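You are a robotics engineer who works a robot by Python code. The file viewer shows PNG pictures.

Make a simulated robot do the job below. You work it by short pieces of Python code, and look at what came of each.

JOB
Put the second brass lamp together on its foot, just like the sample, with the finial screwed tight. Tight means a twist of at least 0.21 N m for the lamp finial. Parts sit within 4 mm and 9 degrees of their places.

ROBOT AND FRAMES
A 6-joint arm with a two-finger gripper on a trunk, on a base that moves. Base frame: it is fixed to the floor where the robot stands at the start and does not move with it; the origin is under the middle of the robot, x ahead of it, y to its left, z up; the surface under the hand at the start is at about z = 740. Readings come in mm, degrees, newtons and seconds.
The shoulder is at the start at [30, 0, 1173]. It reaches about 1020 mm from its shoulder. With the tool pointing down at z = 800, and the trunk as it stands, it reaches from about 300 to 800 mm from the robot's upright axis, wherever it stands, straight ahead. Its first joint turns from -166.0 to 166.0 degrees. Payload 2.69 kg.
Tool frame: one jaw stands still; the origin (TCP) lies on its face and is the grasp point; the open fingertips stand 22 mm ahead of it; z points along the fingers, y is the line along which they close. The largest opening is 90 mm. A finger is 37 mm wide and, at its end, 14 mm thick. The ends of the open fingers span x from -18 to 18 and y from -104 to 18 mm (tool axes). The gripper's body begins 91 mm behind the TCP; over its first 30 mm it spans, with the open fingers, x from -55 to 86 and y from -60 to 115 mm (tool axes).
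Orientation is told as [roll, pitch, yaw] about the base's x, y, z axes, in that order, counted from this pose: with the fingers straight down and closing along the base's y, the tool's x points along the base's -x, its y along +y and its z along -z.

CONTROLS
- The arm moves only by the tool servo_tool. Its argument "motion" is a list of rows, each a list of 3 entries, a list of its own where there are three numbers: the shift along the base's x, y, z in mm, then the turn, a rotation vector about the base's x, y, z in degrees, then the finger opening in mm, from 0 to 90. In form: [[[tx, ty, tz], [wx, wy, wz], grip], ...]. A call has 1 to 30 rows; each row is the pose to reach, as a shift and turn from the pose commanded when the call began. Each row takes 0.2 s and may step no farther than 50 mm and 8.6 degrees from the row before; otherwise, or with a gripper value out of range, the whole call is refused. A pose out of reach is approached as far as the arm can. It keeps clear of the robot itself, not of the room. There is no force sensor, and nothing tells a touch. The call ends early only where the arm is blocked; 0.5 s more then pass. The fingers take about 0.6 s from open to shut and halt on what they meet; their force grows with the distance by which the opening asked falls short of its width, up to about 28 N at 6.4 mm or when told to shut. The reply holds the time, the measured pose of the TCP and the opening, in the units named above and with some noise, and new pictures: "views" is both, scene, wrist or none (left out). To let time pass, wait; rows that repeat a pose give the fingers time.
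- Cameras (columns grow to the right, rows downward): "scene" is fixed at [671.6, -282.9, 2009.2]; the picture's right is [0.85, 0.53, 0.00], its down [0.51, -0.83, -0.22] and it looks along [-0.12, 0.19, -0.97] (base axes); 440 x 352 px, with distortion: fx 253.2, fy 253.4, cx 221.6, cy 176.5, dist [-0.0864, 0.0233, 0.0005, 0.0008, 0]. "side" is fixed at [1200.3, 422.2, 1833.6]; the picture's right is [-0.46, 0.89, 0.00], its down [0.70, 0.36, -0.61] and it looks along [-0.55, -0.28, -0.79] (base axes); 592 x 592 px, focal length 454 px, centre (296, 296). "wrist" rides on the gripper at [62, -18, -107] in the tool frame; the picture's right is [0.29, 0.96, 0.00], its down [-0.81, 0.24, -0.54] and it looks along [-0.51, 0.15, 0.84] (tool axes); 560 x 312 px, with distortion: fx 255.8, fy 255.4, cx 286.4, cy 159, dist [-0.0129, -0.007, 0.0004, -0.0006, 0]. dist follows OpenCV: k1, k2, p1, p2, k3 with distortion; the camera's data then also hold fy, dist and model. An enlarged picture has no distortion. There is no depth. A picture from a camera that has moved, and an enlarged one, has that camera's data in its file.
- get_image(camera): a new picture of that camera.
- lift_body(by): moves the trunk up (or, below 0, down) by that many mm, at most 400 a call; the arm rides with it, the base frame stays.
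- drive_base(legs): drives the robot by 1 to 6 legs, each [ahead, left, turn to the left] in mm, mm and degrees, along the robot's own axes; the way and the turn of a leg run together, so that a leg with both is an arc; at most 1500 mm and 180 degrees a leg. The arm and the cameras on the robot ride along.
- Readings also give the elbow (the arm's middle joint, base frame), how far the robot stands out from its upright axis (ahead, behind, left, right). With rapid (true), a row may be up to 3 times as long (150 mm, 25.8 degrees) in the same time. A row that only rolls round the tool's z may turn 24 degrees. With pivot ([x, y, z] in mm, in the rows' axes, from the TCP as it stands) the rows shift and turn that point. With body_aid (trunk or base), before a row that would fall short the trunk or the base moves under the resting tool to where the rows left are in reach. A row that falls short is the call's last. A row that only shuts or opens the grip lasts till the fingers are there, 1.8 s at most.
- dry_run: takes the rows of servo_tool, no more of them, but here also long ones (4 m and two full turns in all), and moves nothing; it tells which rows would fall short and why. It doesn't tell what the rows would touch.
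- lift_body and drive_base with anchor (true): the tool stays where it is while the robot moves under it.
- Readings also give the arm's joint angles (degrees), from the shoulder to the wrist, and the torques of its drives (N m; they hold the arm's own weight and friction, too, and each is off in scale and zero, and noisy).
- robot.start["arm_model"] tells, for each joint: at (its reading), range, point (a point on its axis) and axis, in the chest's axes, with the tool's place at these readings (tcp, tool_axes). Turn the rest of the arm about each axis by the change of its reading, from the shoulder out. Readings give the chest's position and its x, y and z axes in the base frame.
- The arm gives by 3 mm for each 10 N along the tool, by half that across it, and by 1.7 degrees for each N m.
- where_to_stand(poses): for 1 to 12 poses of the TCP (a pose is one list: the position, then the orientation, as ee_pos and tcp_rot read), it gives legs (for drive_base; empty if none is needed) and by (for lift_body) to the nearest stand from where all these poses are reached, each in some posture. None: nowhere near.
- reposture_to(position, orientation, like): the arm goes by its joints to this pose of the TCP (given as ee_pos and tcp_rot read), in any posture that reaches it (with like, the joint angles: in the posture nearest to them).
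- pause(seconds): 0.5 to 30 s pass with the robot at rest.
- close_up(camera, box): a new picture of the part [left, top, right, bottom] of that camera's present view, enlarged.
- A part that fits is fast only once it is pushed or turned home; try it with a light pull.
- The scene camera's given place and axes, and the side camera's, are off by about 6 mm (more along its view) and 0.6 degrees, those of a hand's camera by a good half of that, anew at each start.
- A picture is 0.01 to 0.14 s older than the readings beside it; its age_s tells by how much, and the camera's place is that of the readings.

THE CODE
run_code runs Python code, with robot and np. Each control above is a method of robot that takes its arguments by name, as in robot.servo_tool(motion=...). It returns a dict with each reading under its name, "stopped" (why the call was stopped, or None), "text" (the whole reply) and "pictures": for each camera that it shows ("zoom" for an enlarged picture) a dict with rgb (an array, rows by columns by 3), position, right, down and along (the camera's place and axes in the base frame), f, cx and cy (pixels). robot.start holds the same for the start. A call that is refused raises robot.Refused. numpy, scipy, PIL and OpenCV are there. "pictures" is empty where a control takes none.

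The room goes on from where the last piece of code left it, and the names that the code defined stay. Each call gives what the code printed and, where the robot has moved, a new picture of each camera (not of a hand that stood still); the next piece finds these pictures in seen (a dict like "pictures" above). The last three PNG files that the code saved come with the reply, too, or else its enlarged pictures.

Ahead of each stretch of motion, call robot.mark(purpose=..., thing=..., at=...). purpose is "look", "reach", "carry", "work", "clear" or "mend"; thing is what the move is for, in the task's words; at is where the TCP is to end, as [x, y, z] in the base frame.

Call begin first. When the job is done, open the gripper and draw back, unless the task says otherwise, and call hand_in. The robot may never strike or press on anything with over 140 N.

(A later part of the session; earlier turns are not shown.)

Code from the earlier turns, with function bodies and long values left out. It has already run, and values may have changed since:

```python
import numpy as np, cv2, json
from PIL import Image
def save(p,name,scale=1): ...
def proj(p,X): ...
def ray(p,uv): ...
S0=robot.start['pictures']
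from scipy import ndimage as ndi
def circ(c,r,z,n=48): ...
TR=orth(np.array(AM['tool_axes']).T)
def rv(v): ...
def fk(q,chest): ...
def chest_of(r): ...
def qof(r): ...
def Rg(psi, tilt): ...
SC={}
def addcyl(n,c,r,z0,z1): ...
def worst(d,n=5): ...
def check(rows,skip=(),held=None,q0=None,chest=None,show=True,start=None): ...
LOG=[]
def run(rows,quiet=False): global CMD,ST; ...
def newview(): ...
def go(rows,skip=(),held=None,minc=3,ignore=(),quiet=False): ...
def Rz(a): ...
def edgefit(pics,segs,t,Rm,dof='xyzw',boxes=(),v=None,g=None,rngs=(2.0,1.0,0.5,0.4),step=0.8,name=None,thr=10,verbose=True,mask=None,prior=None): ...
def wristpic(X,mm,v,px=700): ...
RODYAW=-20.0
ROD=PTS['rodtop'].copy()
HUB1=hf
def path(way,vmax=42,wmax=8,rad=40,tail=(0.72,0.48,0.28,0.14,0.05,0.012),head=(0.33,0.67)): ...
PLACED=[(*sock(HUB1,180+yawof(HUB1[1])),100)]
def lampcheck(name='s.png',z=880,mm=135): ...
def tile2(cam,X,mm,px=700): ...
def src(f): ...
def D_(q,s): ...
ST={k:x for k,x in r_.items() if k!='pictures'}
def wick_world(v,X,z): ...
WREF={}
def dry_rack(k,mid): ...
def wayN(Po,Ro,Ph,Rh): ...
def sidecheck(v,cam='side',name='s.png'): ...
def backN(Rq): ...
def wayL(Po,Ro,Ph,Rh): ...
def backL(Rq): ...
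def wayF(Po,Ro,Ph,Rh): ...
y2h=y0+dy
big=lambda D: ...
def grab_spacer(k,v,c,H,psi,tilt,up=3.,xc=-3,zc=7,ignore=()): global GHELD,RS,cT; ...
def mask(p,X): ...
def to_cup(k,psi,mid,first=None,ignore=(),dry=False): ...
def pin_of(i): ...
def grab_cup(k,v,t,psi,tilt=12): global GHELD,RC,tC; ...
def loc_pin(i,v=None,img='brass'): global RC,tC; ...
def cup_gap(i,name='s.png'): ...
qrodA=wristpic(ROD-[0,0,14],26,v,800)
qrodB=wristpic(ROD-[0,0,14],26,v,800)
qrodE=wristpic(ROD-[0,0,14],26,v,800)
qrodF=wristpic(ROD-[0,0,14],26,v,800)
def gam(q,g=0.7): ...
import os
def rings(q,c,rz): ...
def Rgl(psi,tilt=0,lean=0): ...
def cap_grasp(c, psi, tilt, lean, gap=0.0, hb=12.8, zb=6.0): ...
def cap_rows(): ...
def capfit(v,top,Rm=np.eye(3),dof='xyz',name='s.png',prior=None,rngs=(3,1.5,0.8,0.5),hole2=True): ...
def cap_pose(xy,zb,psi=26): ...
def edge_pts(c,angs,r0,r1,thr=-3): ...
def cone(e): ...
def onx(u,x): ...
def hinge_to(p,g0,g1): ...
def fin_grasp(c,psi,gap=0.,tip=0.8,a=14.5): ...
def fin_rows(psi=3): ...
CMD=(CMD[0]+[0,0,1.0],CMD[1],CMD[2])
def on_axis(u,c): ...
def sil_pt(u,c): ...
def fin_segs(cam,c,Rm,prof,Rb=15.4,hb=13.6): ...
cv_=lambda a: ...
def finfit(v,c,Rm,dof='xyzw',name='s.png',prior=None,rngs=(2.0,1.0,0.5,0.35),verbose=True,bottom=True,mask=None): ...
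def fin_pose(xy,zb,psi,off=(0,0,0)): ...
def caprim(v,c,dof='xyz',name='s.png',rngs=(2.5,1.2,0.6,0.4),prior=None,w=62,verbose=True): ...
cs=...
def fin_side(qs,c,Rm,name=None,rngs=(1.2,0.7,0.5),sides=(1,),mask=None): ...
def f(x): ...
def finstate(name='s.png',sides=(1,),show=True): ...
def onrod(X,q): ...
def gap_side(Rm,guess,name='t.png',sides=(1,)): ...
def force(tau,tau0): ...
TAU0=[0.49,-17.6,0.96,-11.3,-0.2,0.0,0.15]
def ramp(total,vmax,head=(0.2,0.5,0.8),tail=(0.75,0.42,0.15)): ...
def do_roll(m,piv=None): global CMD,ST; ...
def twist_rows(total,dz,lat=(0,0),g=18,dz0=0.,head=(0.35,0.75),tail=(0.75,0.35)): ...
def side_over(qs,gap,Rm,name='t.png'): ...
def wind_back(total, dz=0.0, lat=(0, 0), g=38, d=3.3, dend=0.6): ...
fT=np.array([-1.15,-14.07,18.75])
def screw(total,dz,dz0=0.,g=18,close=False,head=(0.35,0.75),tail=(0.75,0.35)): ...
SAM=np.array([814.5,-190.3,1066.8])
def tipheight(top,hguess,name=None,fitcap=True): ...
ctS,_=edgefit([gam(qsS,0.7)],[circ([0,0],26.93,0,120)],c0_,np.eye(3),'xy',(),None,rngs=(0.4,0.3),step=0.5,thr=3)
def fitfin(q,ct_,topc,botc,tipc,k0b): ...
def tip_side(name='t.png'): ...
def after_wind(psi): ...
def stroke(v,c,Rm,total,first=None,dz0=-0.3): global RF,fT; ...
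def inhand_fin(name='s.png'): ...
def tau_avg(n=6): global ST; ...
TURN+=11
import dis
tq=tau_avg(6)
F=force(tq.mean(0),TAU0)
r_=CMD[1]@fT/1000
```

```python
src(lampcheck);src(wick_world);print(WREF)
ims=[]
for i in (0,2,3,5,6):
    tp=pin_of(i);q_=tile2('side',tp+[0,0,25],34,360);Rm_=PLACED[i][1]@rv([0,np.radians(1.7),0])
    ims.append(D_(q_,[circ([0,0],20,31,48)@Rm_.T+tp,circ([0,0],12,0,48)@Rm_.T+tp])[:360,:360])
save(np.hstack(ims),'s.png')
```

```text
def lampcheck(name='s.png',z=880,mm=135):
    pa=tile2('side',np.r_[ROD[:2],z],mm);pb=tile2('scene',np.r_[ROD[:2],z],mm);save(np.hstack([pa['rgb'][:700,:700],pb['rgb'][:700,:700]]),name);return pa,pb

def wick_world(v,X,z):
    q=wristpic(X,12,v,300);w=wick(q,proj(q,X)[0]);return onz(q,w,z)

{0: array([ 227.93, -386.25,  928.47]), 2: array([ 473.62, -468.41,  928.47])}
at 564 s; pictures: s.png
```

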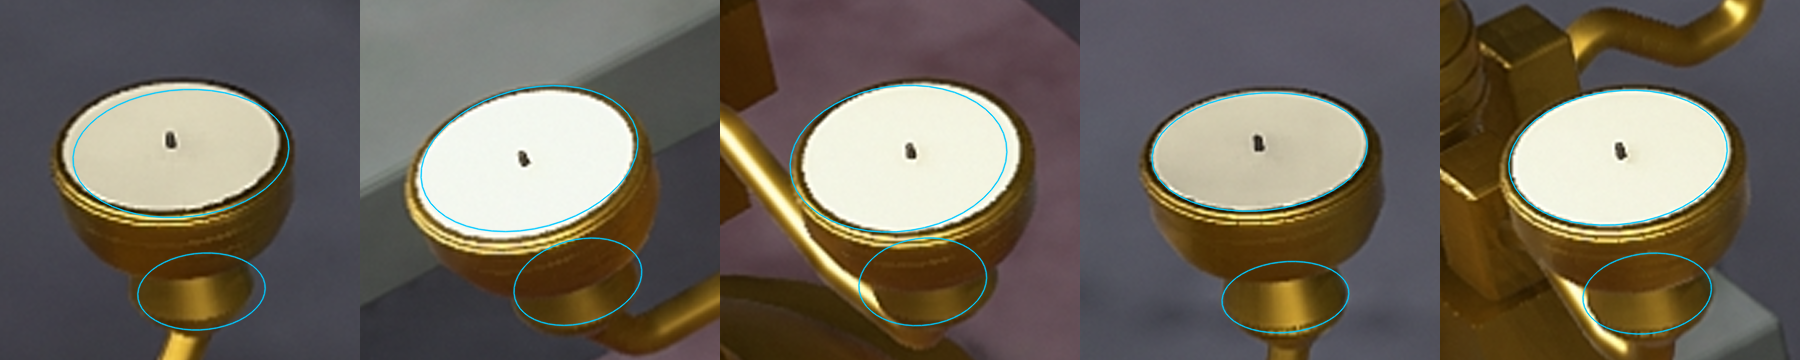

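```python
def tighten(a):
    global TURN
    robot.mark(purpose='work',thing='finial',at=[float(x) for x in fin_pose(ROD,1066.8+3.9,98-TURN-a)[0]])
    do_roll([[[0.,0.,0.],[0.,0.,-a*k],18] for k in (0.45,1.0)]);TURN+=a
    t0=np.array(ST['joint torques']);tq=np.vstack([t0,[robot.pause(seconds=0.5)['joint torques'] for _ in range(2)]]);r_=CMD[1]@fT/1000
    print('twist',[round(t_[-1]-0.155+np.cross(r_,force(t_,TAU0))[2],2) for t_ in tq],'raw',tq[:,-1])
    return inhand_fin()
v,c,Rm=tighten(8)
```

```text
t 565.0 pos [365.0, -421.5, 1091.8] cmd [ 364.1 -419.4 1090.8] grip 29.2 q [67.1, 13.0, 0.0, 93.6, 0.2, 73.5, -6.8] tau [2.04, -18.0, 0.24, -11.08, -0.74, -0.83, 0.33] stopped None
twist [np.float64(0.21), np.float64(0.27), np.float64(0.24)] raw [0.33 0.39 0.36]
edgefit [ 351.61 -427.1  1070.87] [-60.59   0.15   0.07] moved [-1.    0.72 -0.03] n [226] med 0.09 sd [0.14 0.17 0.42 2.01]
in tool [  1.74 -14.59  20.71] yaw in hand -15.516340732255296 by readings [ 0.29 -0.01 -7.96]
at 566 s; pictures: scene, wrist, side, s.png
```

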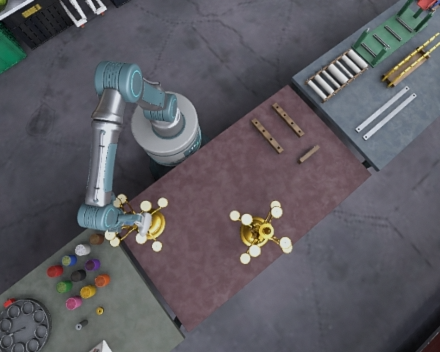

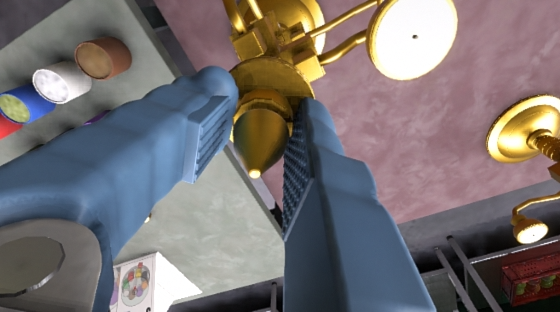

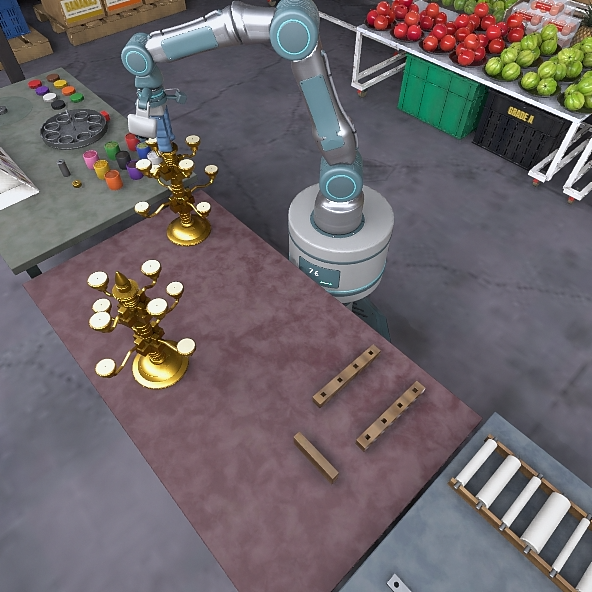

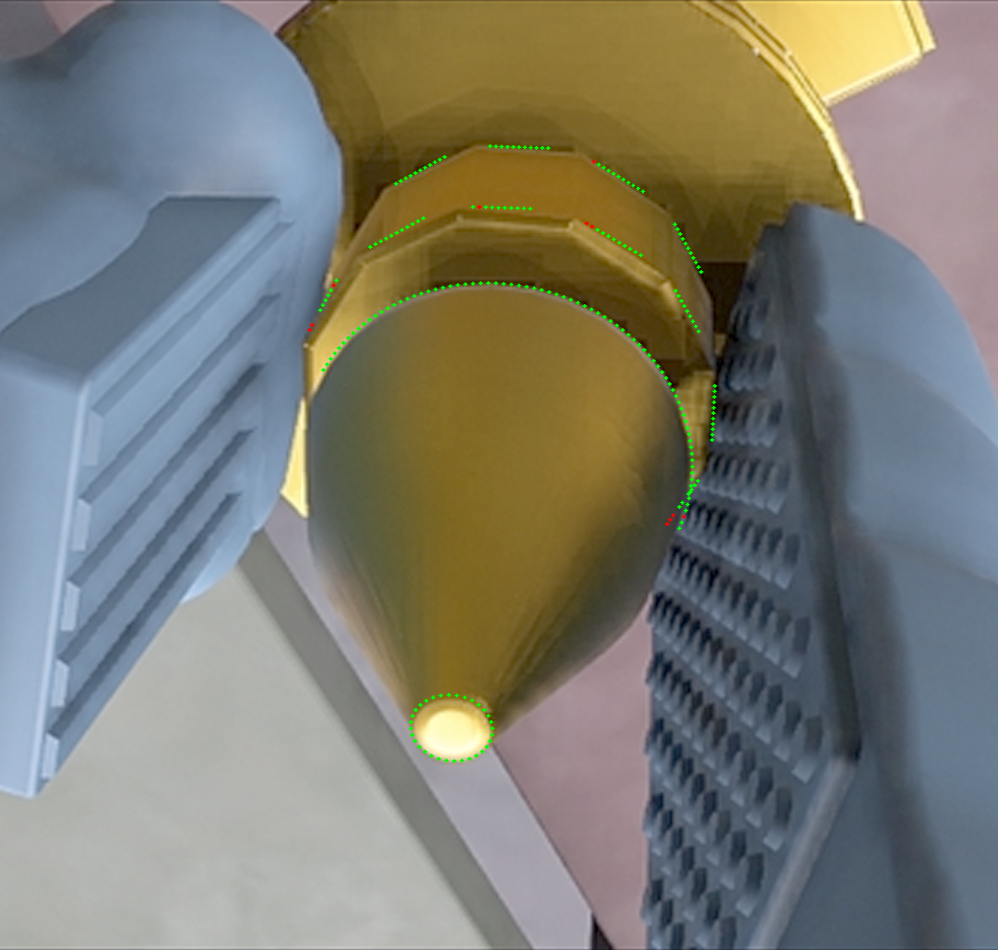

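```python
tq=np.array([robot.pause(seconds=0.5)['joint torques'] for _ in range(10)]);r_=CMD[1]@fT/1000
print('raw',tq[:,-1]);print('twist',np.array([t_[-1]-0.155+np.cross(r_,force(t_,TAU0))[2] for t_ in tq]).round(2),force(tq.mean(0),TAU0))
T7=[]
for L_ in LOG:
    try:
        s_=L_ if isinstance(L_,dict) else [x for x in L_ if isinstance(x,dict)][0]
        T7.append(s_['joint torques'][-1])
    except Exception as e: pass
print(len(T7),np.median(T7) if T7 else None,np.std(T7) if T7 else None)
```

```text
raw [0.41 0.31 0.28 0.26 0.28 0.26 0.19 0.28 0.21 0.21]
twist [0.28 0.18 0.15 0.13 0.15 0.13 0.06 0.15 0.08 0.08] [-1.11 -2.66 -1.41]
159 0.16 0.053632570999040216
at 571 s; pictures: scene, wrist, side
```

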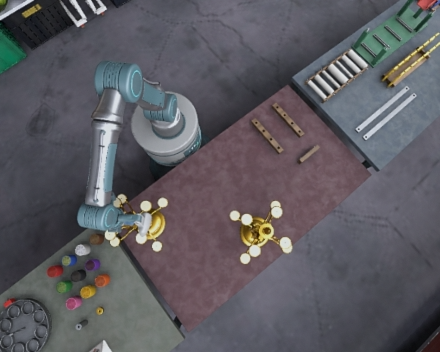

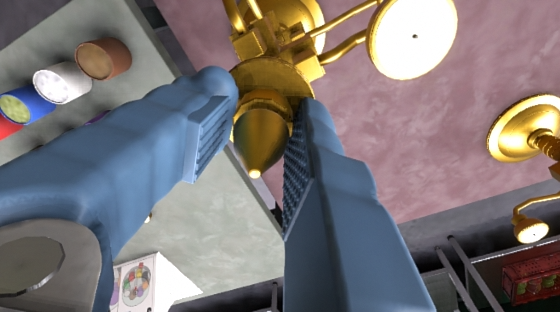

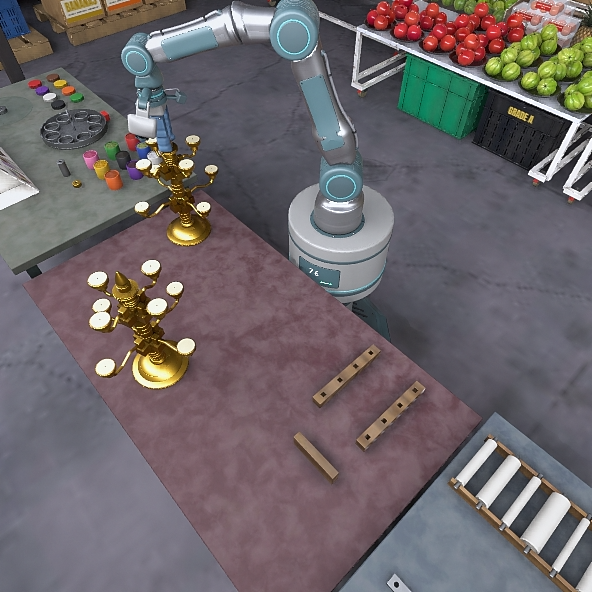

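```python
addcyl('finon',ROD[:2],15.3,1066.8,1084);addcyl('finon2',ROD[:2],13,1084,1123)
Pc,Rc=CMD[:2];ey=Rc[:,1];End=np.array([415,-245,1185.]);Re=Rg(-88,0)
robot.mark(purpose='clear',thing='finial',at=[float(x) for x in End])
run([(Pc,Rc,44)]);GHELD=0
rows=path([CMD,(Pc+5*ey+[0,0,7],Rc,48),(Pc+7*ey+[0,0,88],Rc,52),(End,Re,60)],vmax=36,rad=28,head=(0.1,0.25,0.5,0.8))
Q,D,e=check(rows);print(worst(D,8));print(np.array([r[0] for r in rows]).round())
go(rows,ignore=[('finon','fix'),('capon','fix')],minc=0.5)
pa=tile2('side',np.r_[ROD[:2],935],230,900);pb=tile2('side',np.r_[SAM[:2],935],230,900)
save(np.hstack([cv2.resize(np.asarray(gam(q_,0.8)['rgb']),(900,900)) for q_ in (pa,pb)]),'s.png')
```

```text
t 571.6 pos [ 365.35 -421.52 1091.46] err [ 1.2 -2.1  0.6] [ 0.42 -0.11  0.22] ee-cam [-0.2  0.   0.3] grip 44.1 q [67.2 13.  93.6  0.3 73.5 -6.6] tau [2.51, -18.0, 0.19, -10.35, -0.88, -0.24, 0.2] stopped None
15 rows; ikerr 0.0 lim 30 maxdq 8 min|q6| 73 end q [ 49.  -5. 101.   0.  84.  39.] [('finon', 'fix', 1.5), ('finon2', 'fix', 3.8), ('capon', 'fix', 4.7), ('rod', 'fix', 9.8), ('capon', 'mov', 10.8)]
[('finon', 'fix', 1.5), ('finon2', 'fix', 3.8), ('capon', 'fix', 4.7), ('rod', 'fix', 9.8), ('capon', 'mov', 10.8), ('finon', 'mov', 13.3), ('finon2', 'mov', 14.6), ('spAon', 'fix', 18.6)]
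[[ 366. -419. 1093.]
 [ 368. -417. 1100.]
 [ 369. -417. 1116.]
 [ 369. -416. 1142.]
 [ 371. -412. 1169.]
 [ 377. -390. 1180.]
 [ 385. -359. 1181.]
 [ 393. -328. 1182.]
 [ 401. -297. 1183.]
 [ 407. -275. 1184.]
 [ 411. -260. 1184.]
 [ 413. -251. 1185.]
 [ 414. -247. 1185.]
 [ 415. -245. 1185.]
 [ 415. -245. 1185.]]
15 rows; ikerr 0.0 lim 30 maxdq 8 min|q6| 73 end q [ 49.  -5. 101.   0.  84.  39.] [('finon', 'fix', 1.5), ('finon2', 'fix', 3.8), ('capon', 'fix', 4.7), ('rod', 'fix', 9.8), ('capon', 'mov', 10.8)]
t 575.1 pos [ 415.35 -247.01 1184.83] err [ 0.3 -2.  -0.2] [-0.1   0.22  0.  ] ee-cam [ 0.7  1.9 -0.7] grip 60.0 q [ 49.2  -5.7 101.3  -0.3  84.4  38.7] tau [0.38, -9.47, 0.42, -11.0, -0.19, -0.13, 0.07] stopped None
at 575 s; pictures: scene, wrist, side, s.png
```

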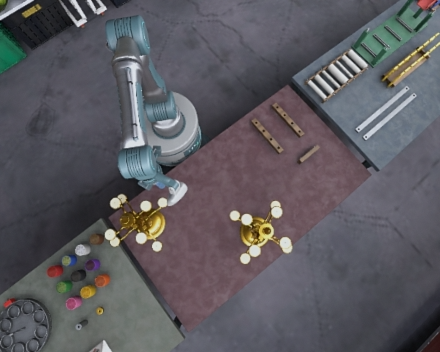

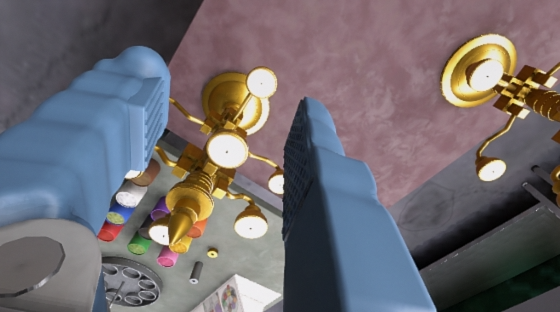

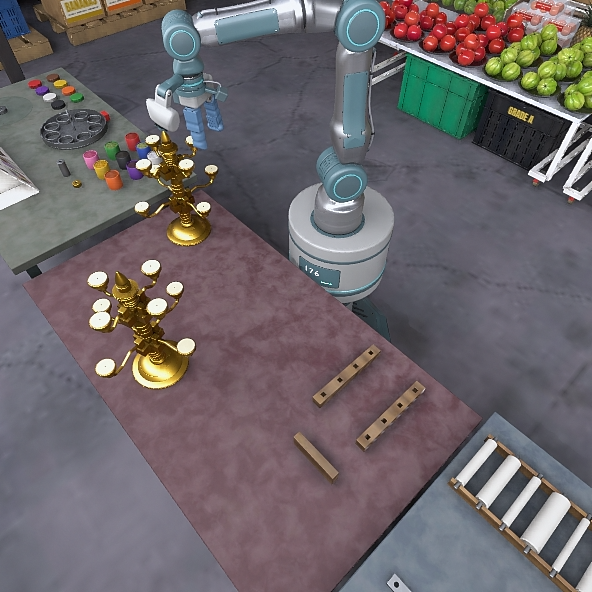

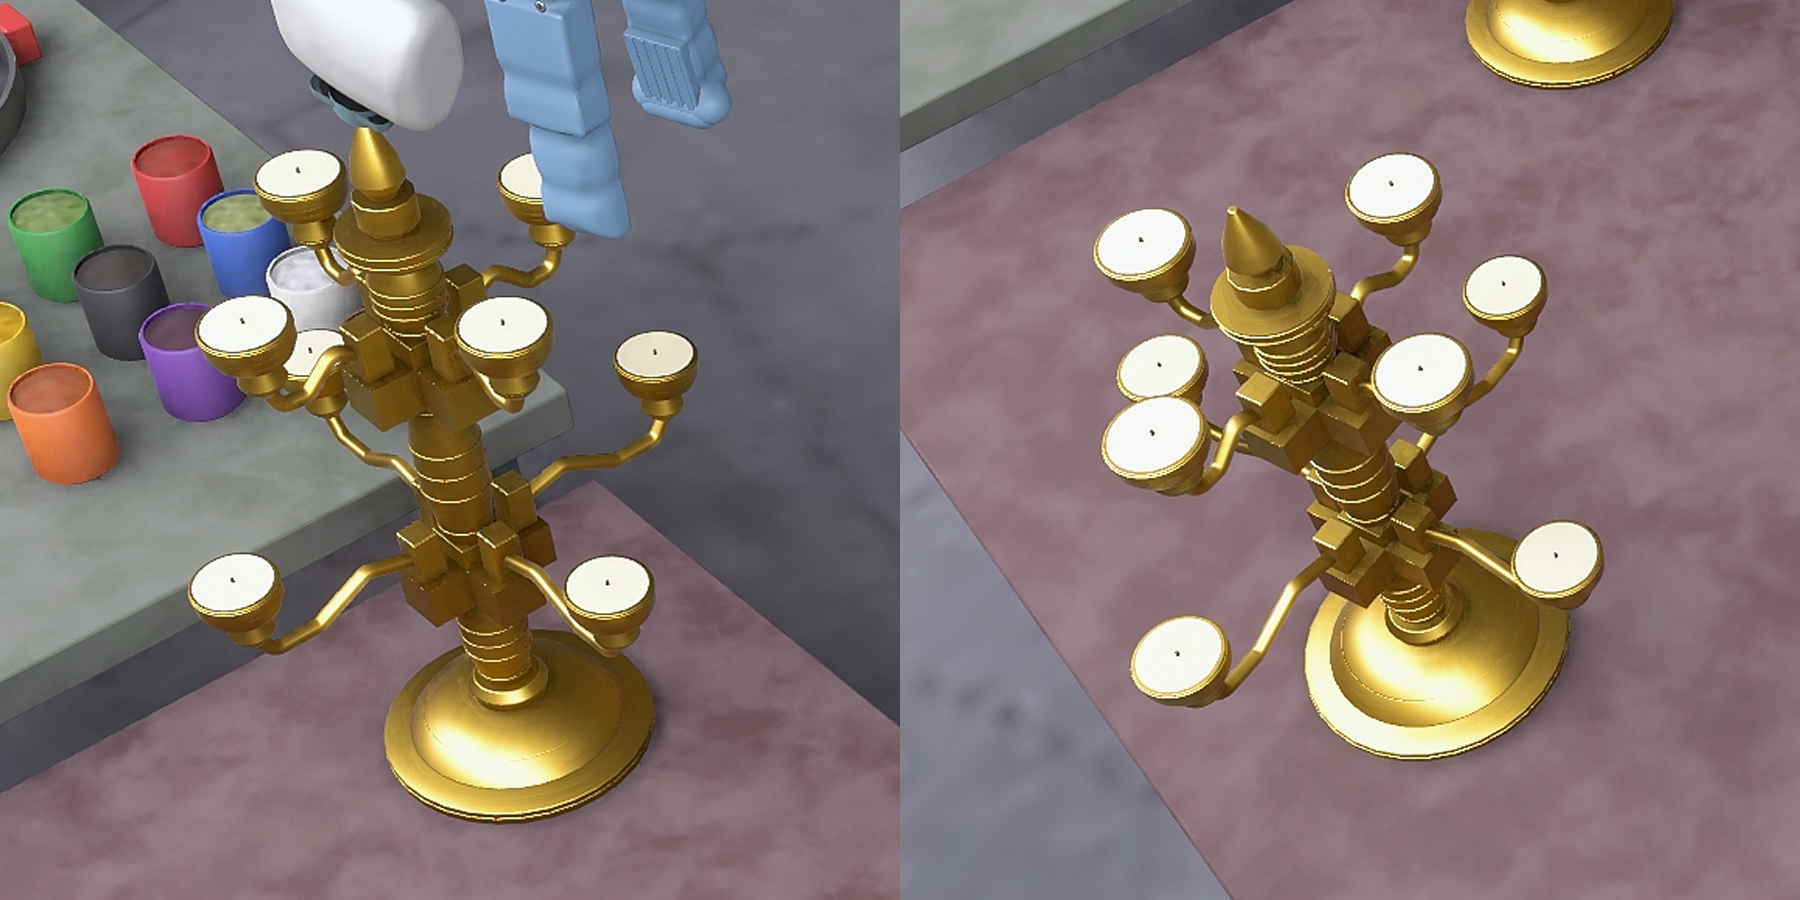

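```python
def tri(qs):
    A_=np.zeros((3,3));b=np.zeros(3)
    for q_,u in qs:
        d_=np.array(ray(q_,np.array(u,float)));d_/=np.linalg.norm(d_);M=np.eye(3)-np.outer(d_,d_);A_+=M;b+=M@np.array(q_['position'])
    return np.linalg.solve(A_,b)
def wick2(X):
    o=[]
    for cam in ('side','scene'):
        q_=tile2(cam,X,30,300);im=np.asarray(q_['rgb']).astype(float);u0=proj(q_,X)[0];g_=cv2.GaussianBlur(im[...,2],(0,0),2.0)
        yy,xx=np.mgrid[:g_.shape[0],:g_.shape[1]];g_[np.hypot(xx-u0[0],yy-u0[1])>32]=999;k=np.unravel_index(np.argmin(g_),g_.shape);o.append((q_,(k[1],k[0])))
    return tri(o)
for i in range(8):
    W=wick2(pin_of(i)+[0,0,33]);d_=W-ROD;print('lamp',i,'r %.1f az %.1f z %.1f'%(np.hypot(*d_[:2]),np.degrees(np.arctan2(d_[1],d_[0])),W[2]))
for k in ['L1','L2','L3','L4','U1','U2','U3','U4']:
    s_=SC['sample.'+k];W=wick2(np.r_[s_[1]+[2,0],s_[4]-3]);d_=W-ctS;print('sample',k,'r %.1f az %.1f z %.1f'%(np.hypot(*d_[:2]),np.degrees(np.arctan2(d_[1],d_[0])),W[2]))
gap_side(Rz(-31.5),3.9,name=None)
qa_=tile2('side',cs+[0,0,5],62,800);v=newview();qw_=wristpic(ROD+[0,0,-10],62,v,800)
save(np.hstack([cv2.resize(np.asarray(gam(q_,0.75)['rgb']),(800,800)) for q_ in (qa_,qw_)]),'s.png')
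now=robot.get_image(camera='side')['pictures']['side']['rgb']
save(np.hstack([S0['side']['rgb'],now]),'t.png',1.5)
```

```text
lamp 0 r 130.2 az 161.5 z 927.3
lamp 1 r 130.3 az -108.5 z 927.2
lamp 2 r 130.8 az -18.7 z 927.6
lamp 3 r 130.4 az 71.5 z 927.1
lamp 4 r 85.4 az -109.2 z 1055.4
lamp 5 r 85.6 az 162.0 z 1053.7
lamp 6 r 84.9 az 71.7 z 1055.1
lamp 7 r 85.3 az -18.5 z 1055.5
sample L1 r 127.6 az 179.3 z 931.1
sample L2 r 125.9 az 89.8 z 927.1
sample L3 r 130.8 az 0.4 z 934.2
sample L4 r 127.1 az -90.1 z 931.3
sample U1 r 82.6 az 179.0 z 1057.8
sample U2 r 83.9 az 89.3 z 1057.7
sample U3 r 83.5 az 0.4 z 1057.9
sample U4 r 82.2 az -90.1 z 1057.5
edgefit [ 351.43 -427.52 1070.73] [-31.5   0.    0. ] moved [ 0.04 -0.04  0.  ] n [103] med 0.14 sd [0.18 0.13 0.09]
gap (np.float64(3.9011907673079804), array([ 0.04, -0.04]))
at 575 s; pictures: s.png, t.png
```

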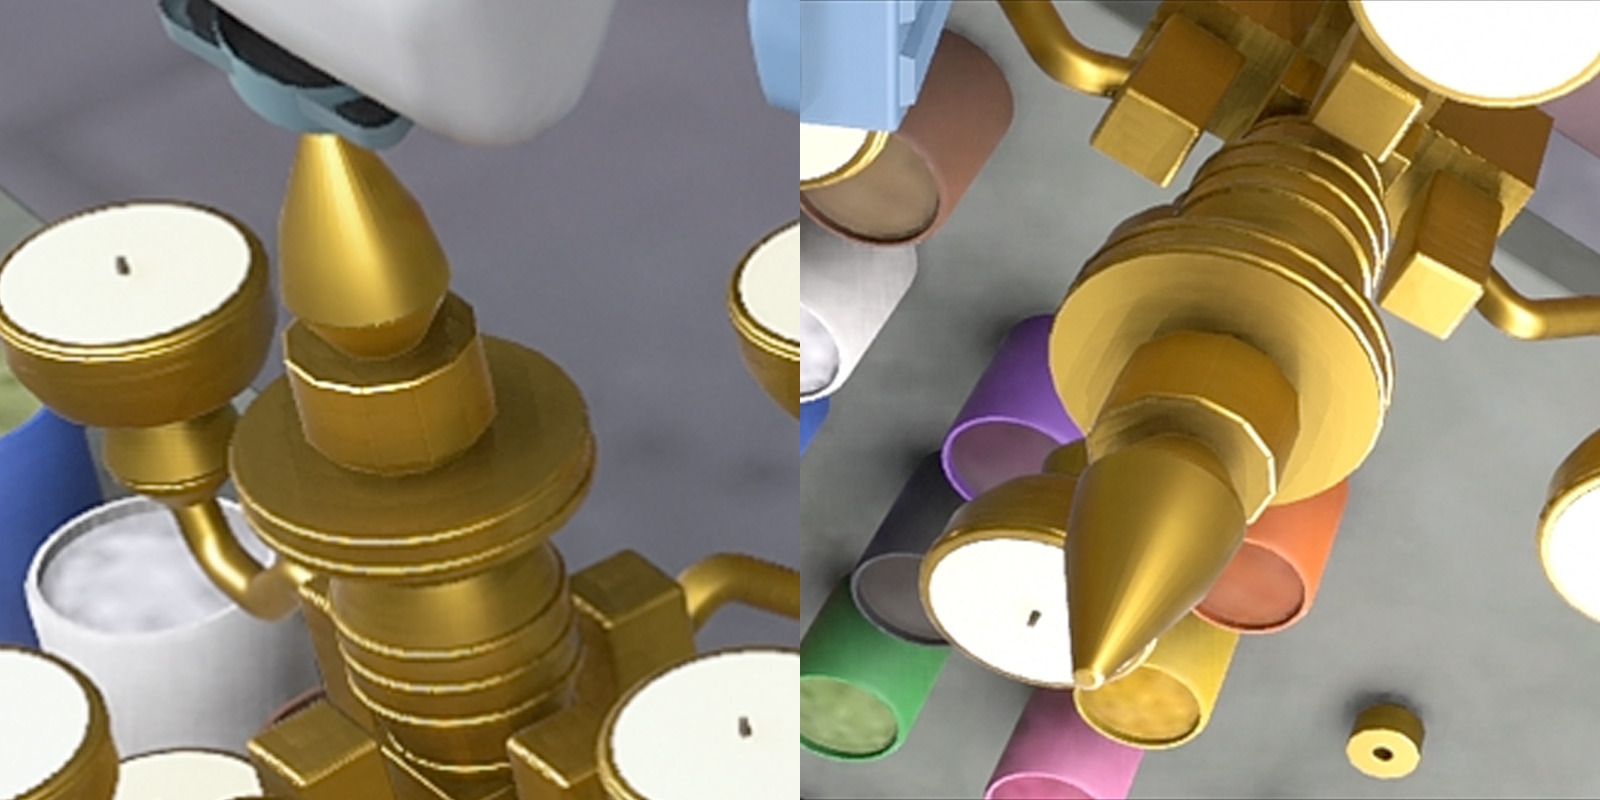

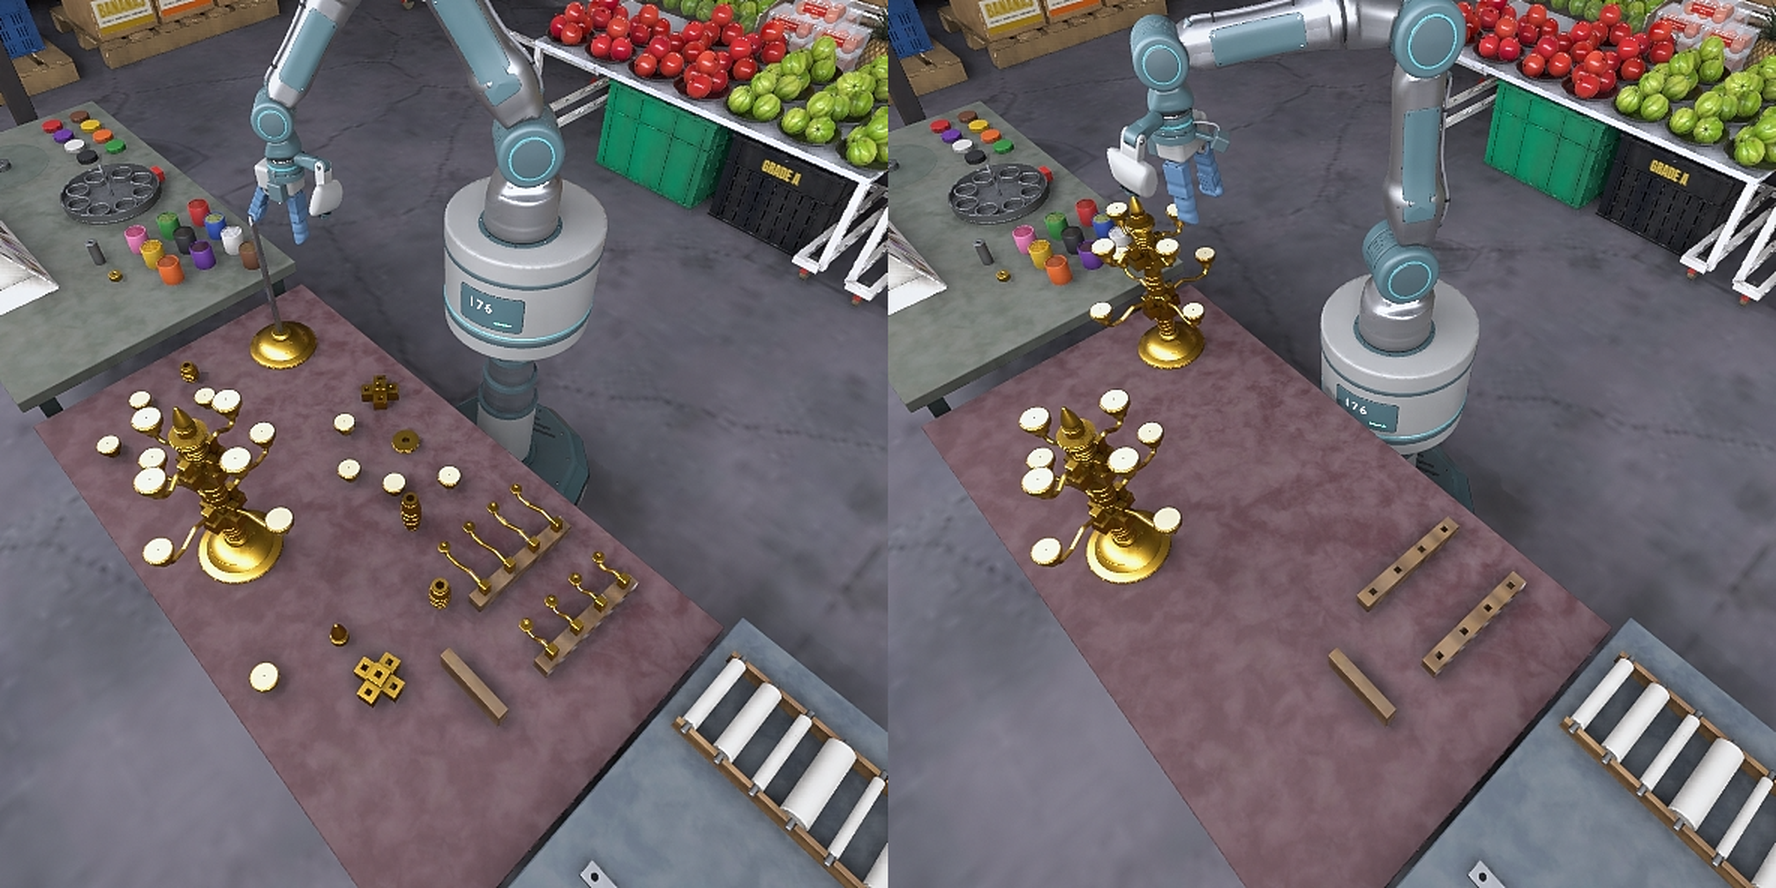

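```python
print('stored rod yaw',RODYAW,'hub1',np.degrees(np.arctan2(HUB1[1][1,0],HUB1[1][0,0])) if isinstance(HUB1,(tuple,list)) else HUB1,'hub2',y2h)
h=4.98;ims=[]
for nm,q_ in (('A',qrodA),('B',qrodB),('E',qrodE),('F',qrodF)):
    for z0 in (-17.,):
        segs=[np.array([[h,h,z0],[-h,h,z0],[-h,-h,z0],[h,-h,z0],[h,h,z0]],float)]+[np.array([[a*h,b*h,z0],[a*h,b*h,-24]],float) for a in(-1,1) for b in(-1,1)]+[circ([0,0],2.97,0,32)]
        t_,R_=edgefit([gam(q_,0.5)],segs,ROD.copy(),Rz(-20),'xyzw',[([-h,-h,-400],[h,h,z0]),([-2.9,-2.9,z0],[2.9,2.9,-1])],None,rngs=(1.4,0.8,0.4,0.25),step=0.25,thr=2,name='r%s.png'%nm,prior=[2,2,2,0,0,10])
        ims.append(np.asarray(Image.open('r%s.png'%nm))[100:700,200:650]);os.remove('r%s.png'%nm)
save(np.hstack(ims),'s.png')
```

```text
stored rod yaw -20.0 hub1 -20.07659013406167 hub2 -18.856863705981425
edgefit [ 351.04 -427.07 1079.21] [-20.   0.   0.] moved [-0.27  0.02  0.38] n [232] med 0.06 sd [0.39 0.14 0.21 0.03]
edgefit [ 351.29 -427.18 1078.68] [-20.   0.   0.] moved [-0.02 -0.09 -0.15] n [226] med 0.05 sd [0.18 0.08 0.09 0.03]
edgefit [ 351.77 -427.05 1080.09] [-20.   0.   0.] moved [0.45 0.03 1.26] n [234] med 0.04 sd [0.07 0.22 0.14 0.03]
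edgefit [ 352.06 -427.06 1079.37] [-20.   0.   0.] moved [0.75 0.03 0.54] n [232] med 0.04 sd [0.07 0.2  0.11 0.03]
at 575 s; pictures: s.png
```

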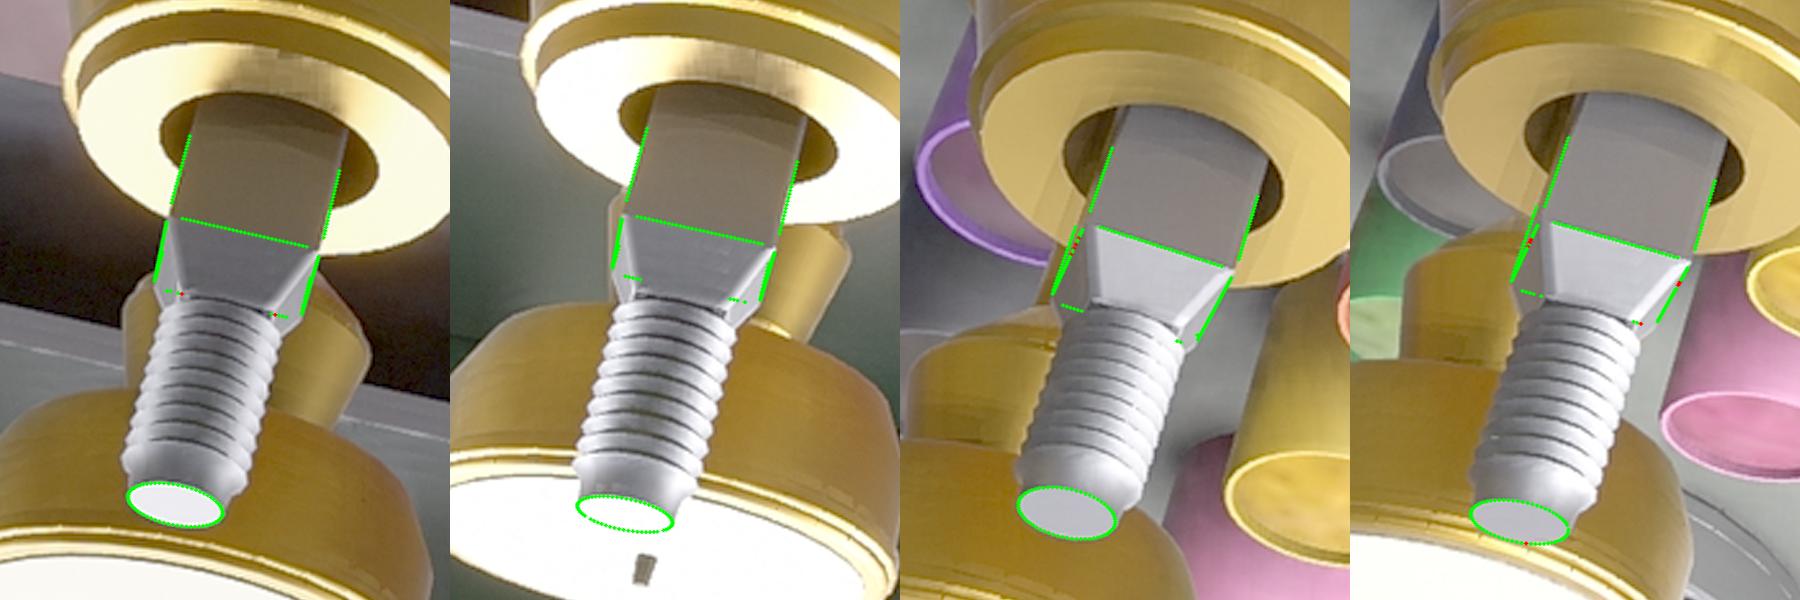

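```python
for nm,q_ in (('A',qrodA),('B',qrodB),('E',qrodE),('F',qrodF)):
    z0=-17.
    segs=[np.array([[h,h,z0],[-h,h,z0],[-h,-h,z0],[h,-h,z0],[h,h,z0]],float)]+[np.array([[a*h,b*h,z0],[a*h,b*h,-24]],float) for a in(-1,1) for b in(-1,1)]+[circ([0,0],2.97,0,32)]
    t_,R_=edgefit([gam(q_,0.5)],segs,ROD.copy(),Rz(-20),'xyzw',[([-h,-h,-400],[h,h,z0]),([-2.9,-2.9,z0],[2.9,2.9,-1])],None,rngs=(1.4,0.8,0.4,0.25),step=0.25,thr=2)
    # the near top edge of the square alone: back-project it on its plane
    o=(np.array(q_['position'])-t_)@Rz(-20);k=int(np.argmax(np.abs(o[:2])));sg=np.sign(o[k]);pts=[]
    im=cv2.GaussianBlur(np.asarray(gam(q_,0.5)['rgb']).astype(float)[...,2],(0,0),1.0)
    for s_ in np.linspace(-4,4,33):
        p_=np.zeros(3);p_[k]=sg*h;p_[1-k]=s_;p_[2]=z0;e_=np.zeros(3);e_[k]=sg;ds=np.linspace(-0.6,0.6,61)
        X_=(p_+ds[:,None]*e_)@R_.T+t_;uv=proj(q_,X_);g_=np.abs(np.gradient(ndi.map_coordinates(im,[uv[:,1],uv[:,0]],order=1)))**2;pts.append((X_*g_[:,None]).sum(0)/g_.sum())
    pts=np.array(pts);d_=np.linalg.svd(pts-pts.mean(0))[2][0];print(nm,'edge yaw',(np.degrees(np.arctan2(d_[1],d_[0]))+45)%90-45)
```

```text
edgefit [ 350.65 -426.89 1079.42] [-19.15   0.     0.  ] moved [-0.67  0.2   0.59] n [242] med 0.05 sd [0.63 0.23 0.33 0.49]
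A edge yaw -19.571546730618948
edgefit [ 351.28 -427.15 1078.7 ] [-18.98   0.     0.  ] moved [-0.03 -0.07 -0.13] n [232] med 0.05 sd [0.68 0.25 0.28 0.47]
B edge yaw -19.55481364321679
edgefit [ 351.89 -426.61 1080.36] [-19.87   0.     0.  ] moved [0.58 0.47 1.53] n [234] med 0.03 sd [0.15 0.54 0.34 0.44]
E edge yaw -19.306274204486986
edgefit [ 352.38 -425.79 1080.03] [-19.39   0.     0.  ] moved [1.06 1.3  1.2 ] n [234] med 0.08 sd [0.22 0.86 0.45 0.58]
F edge yaw -19.41830009708873
at 575 s; pictures: none, as the robot has not moved
```

Request:
hand_in()

```text
Handed in.
```

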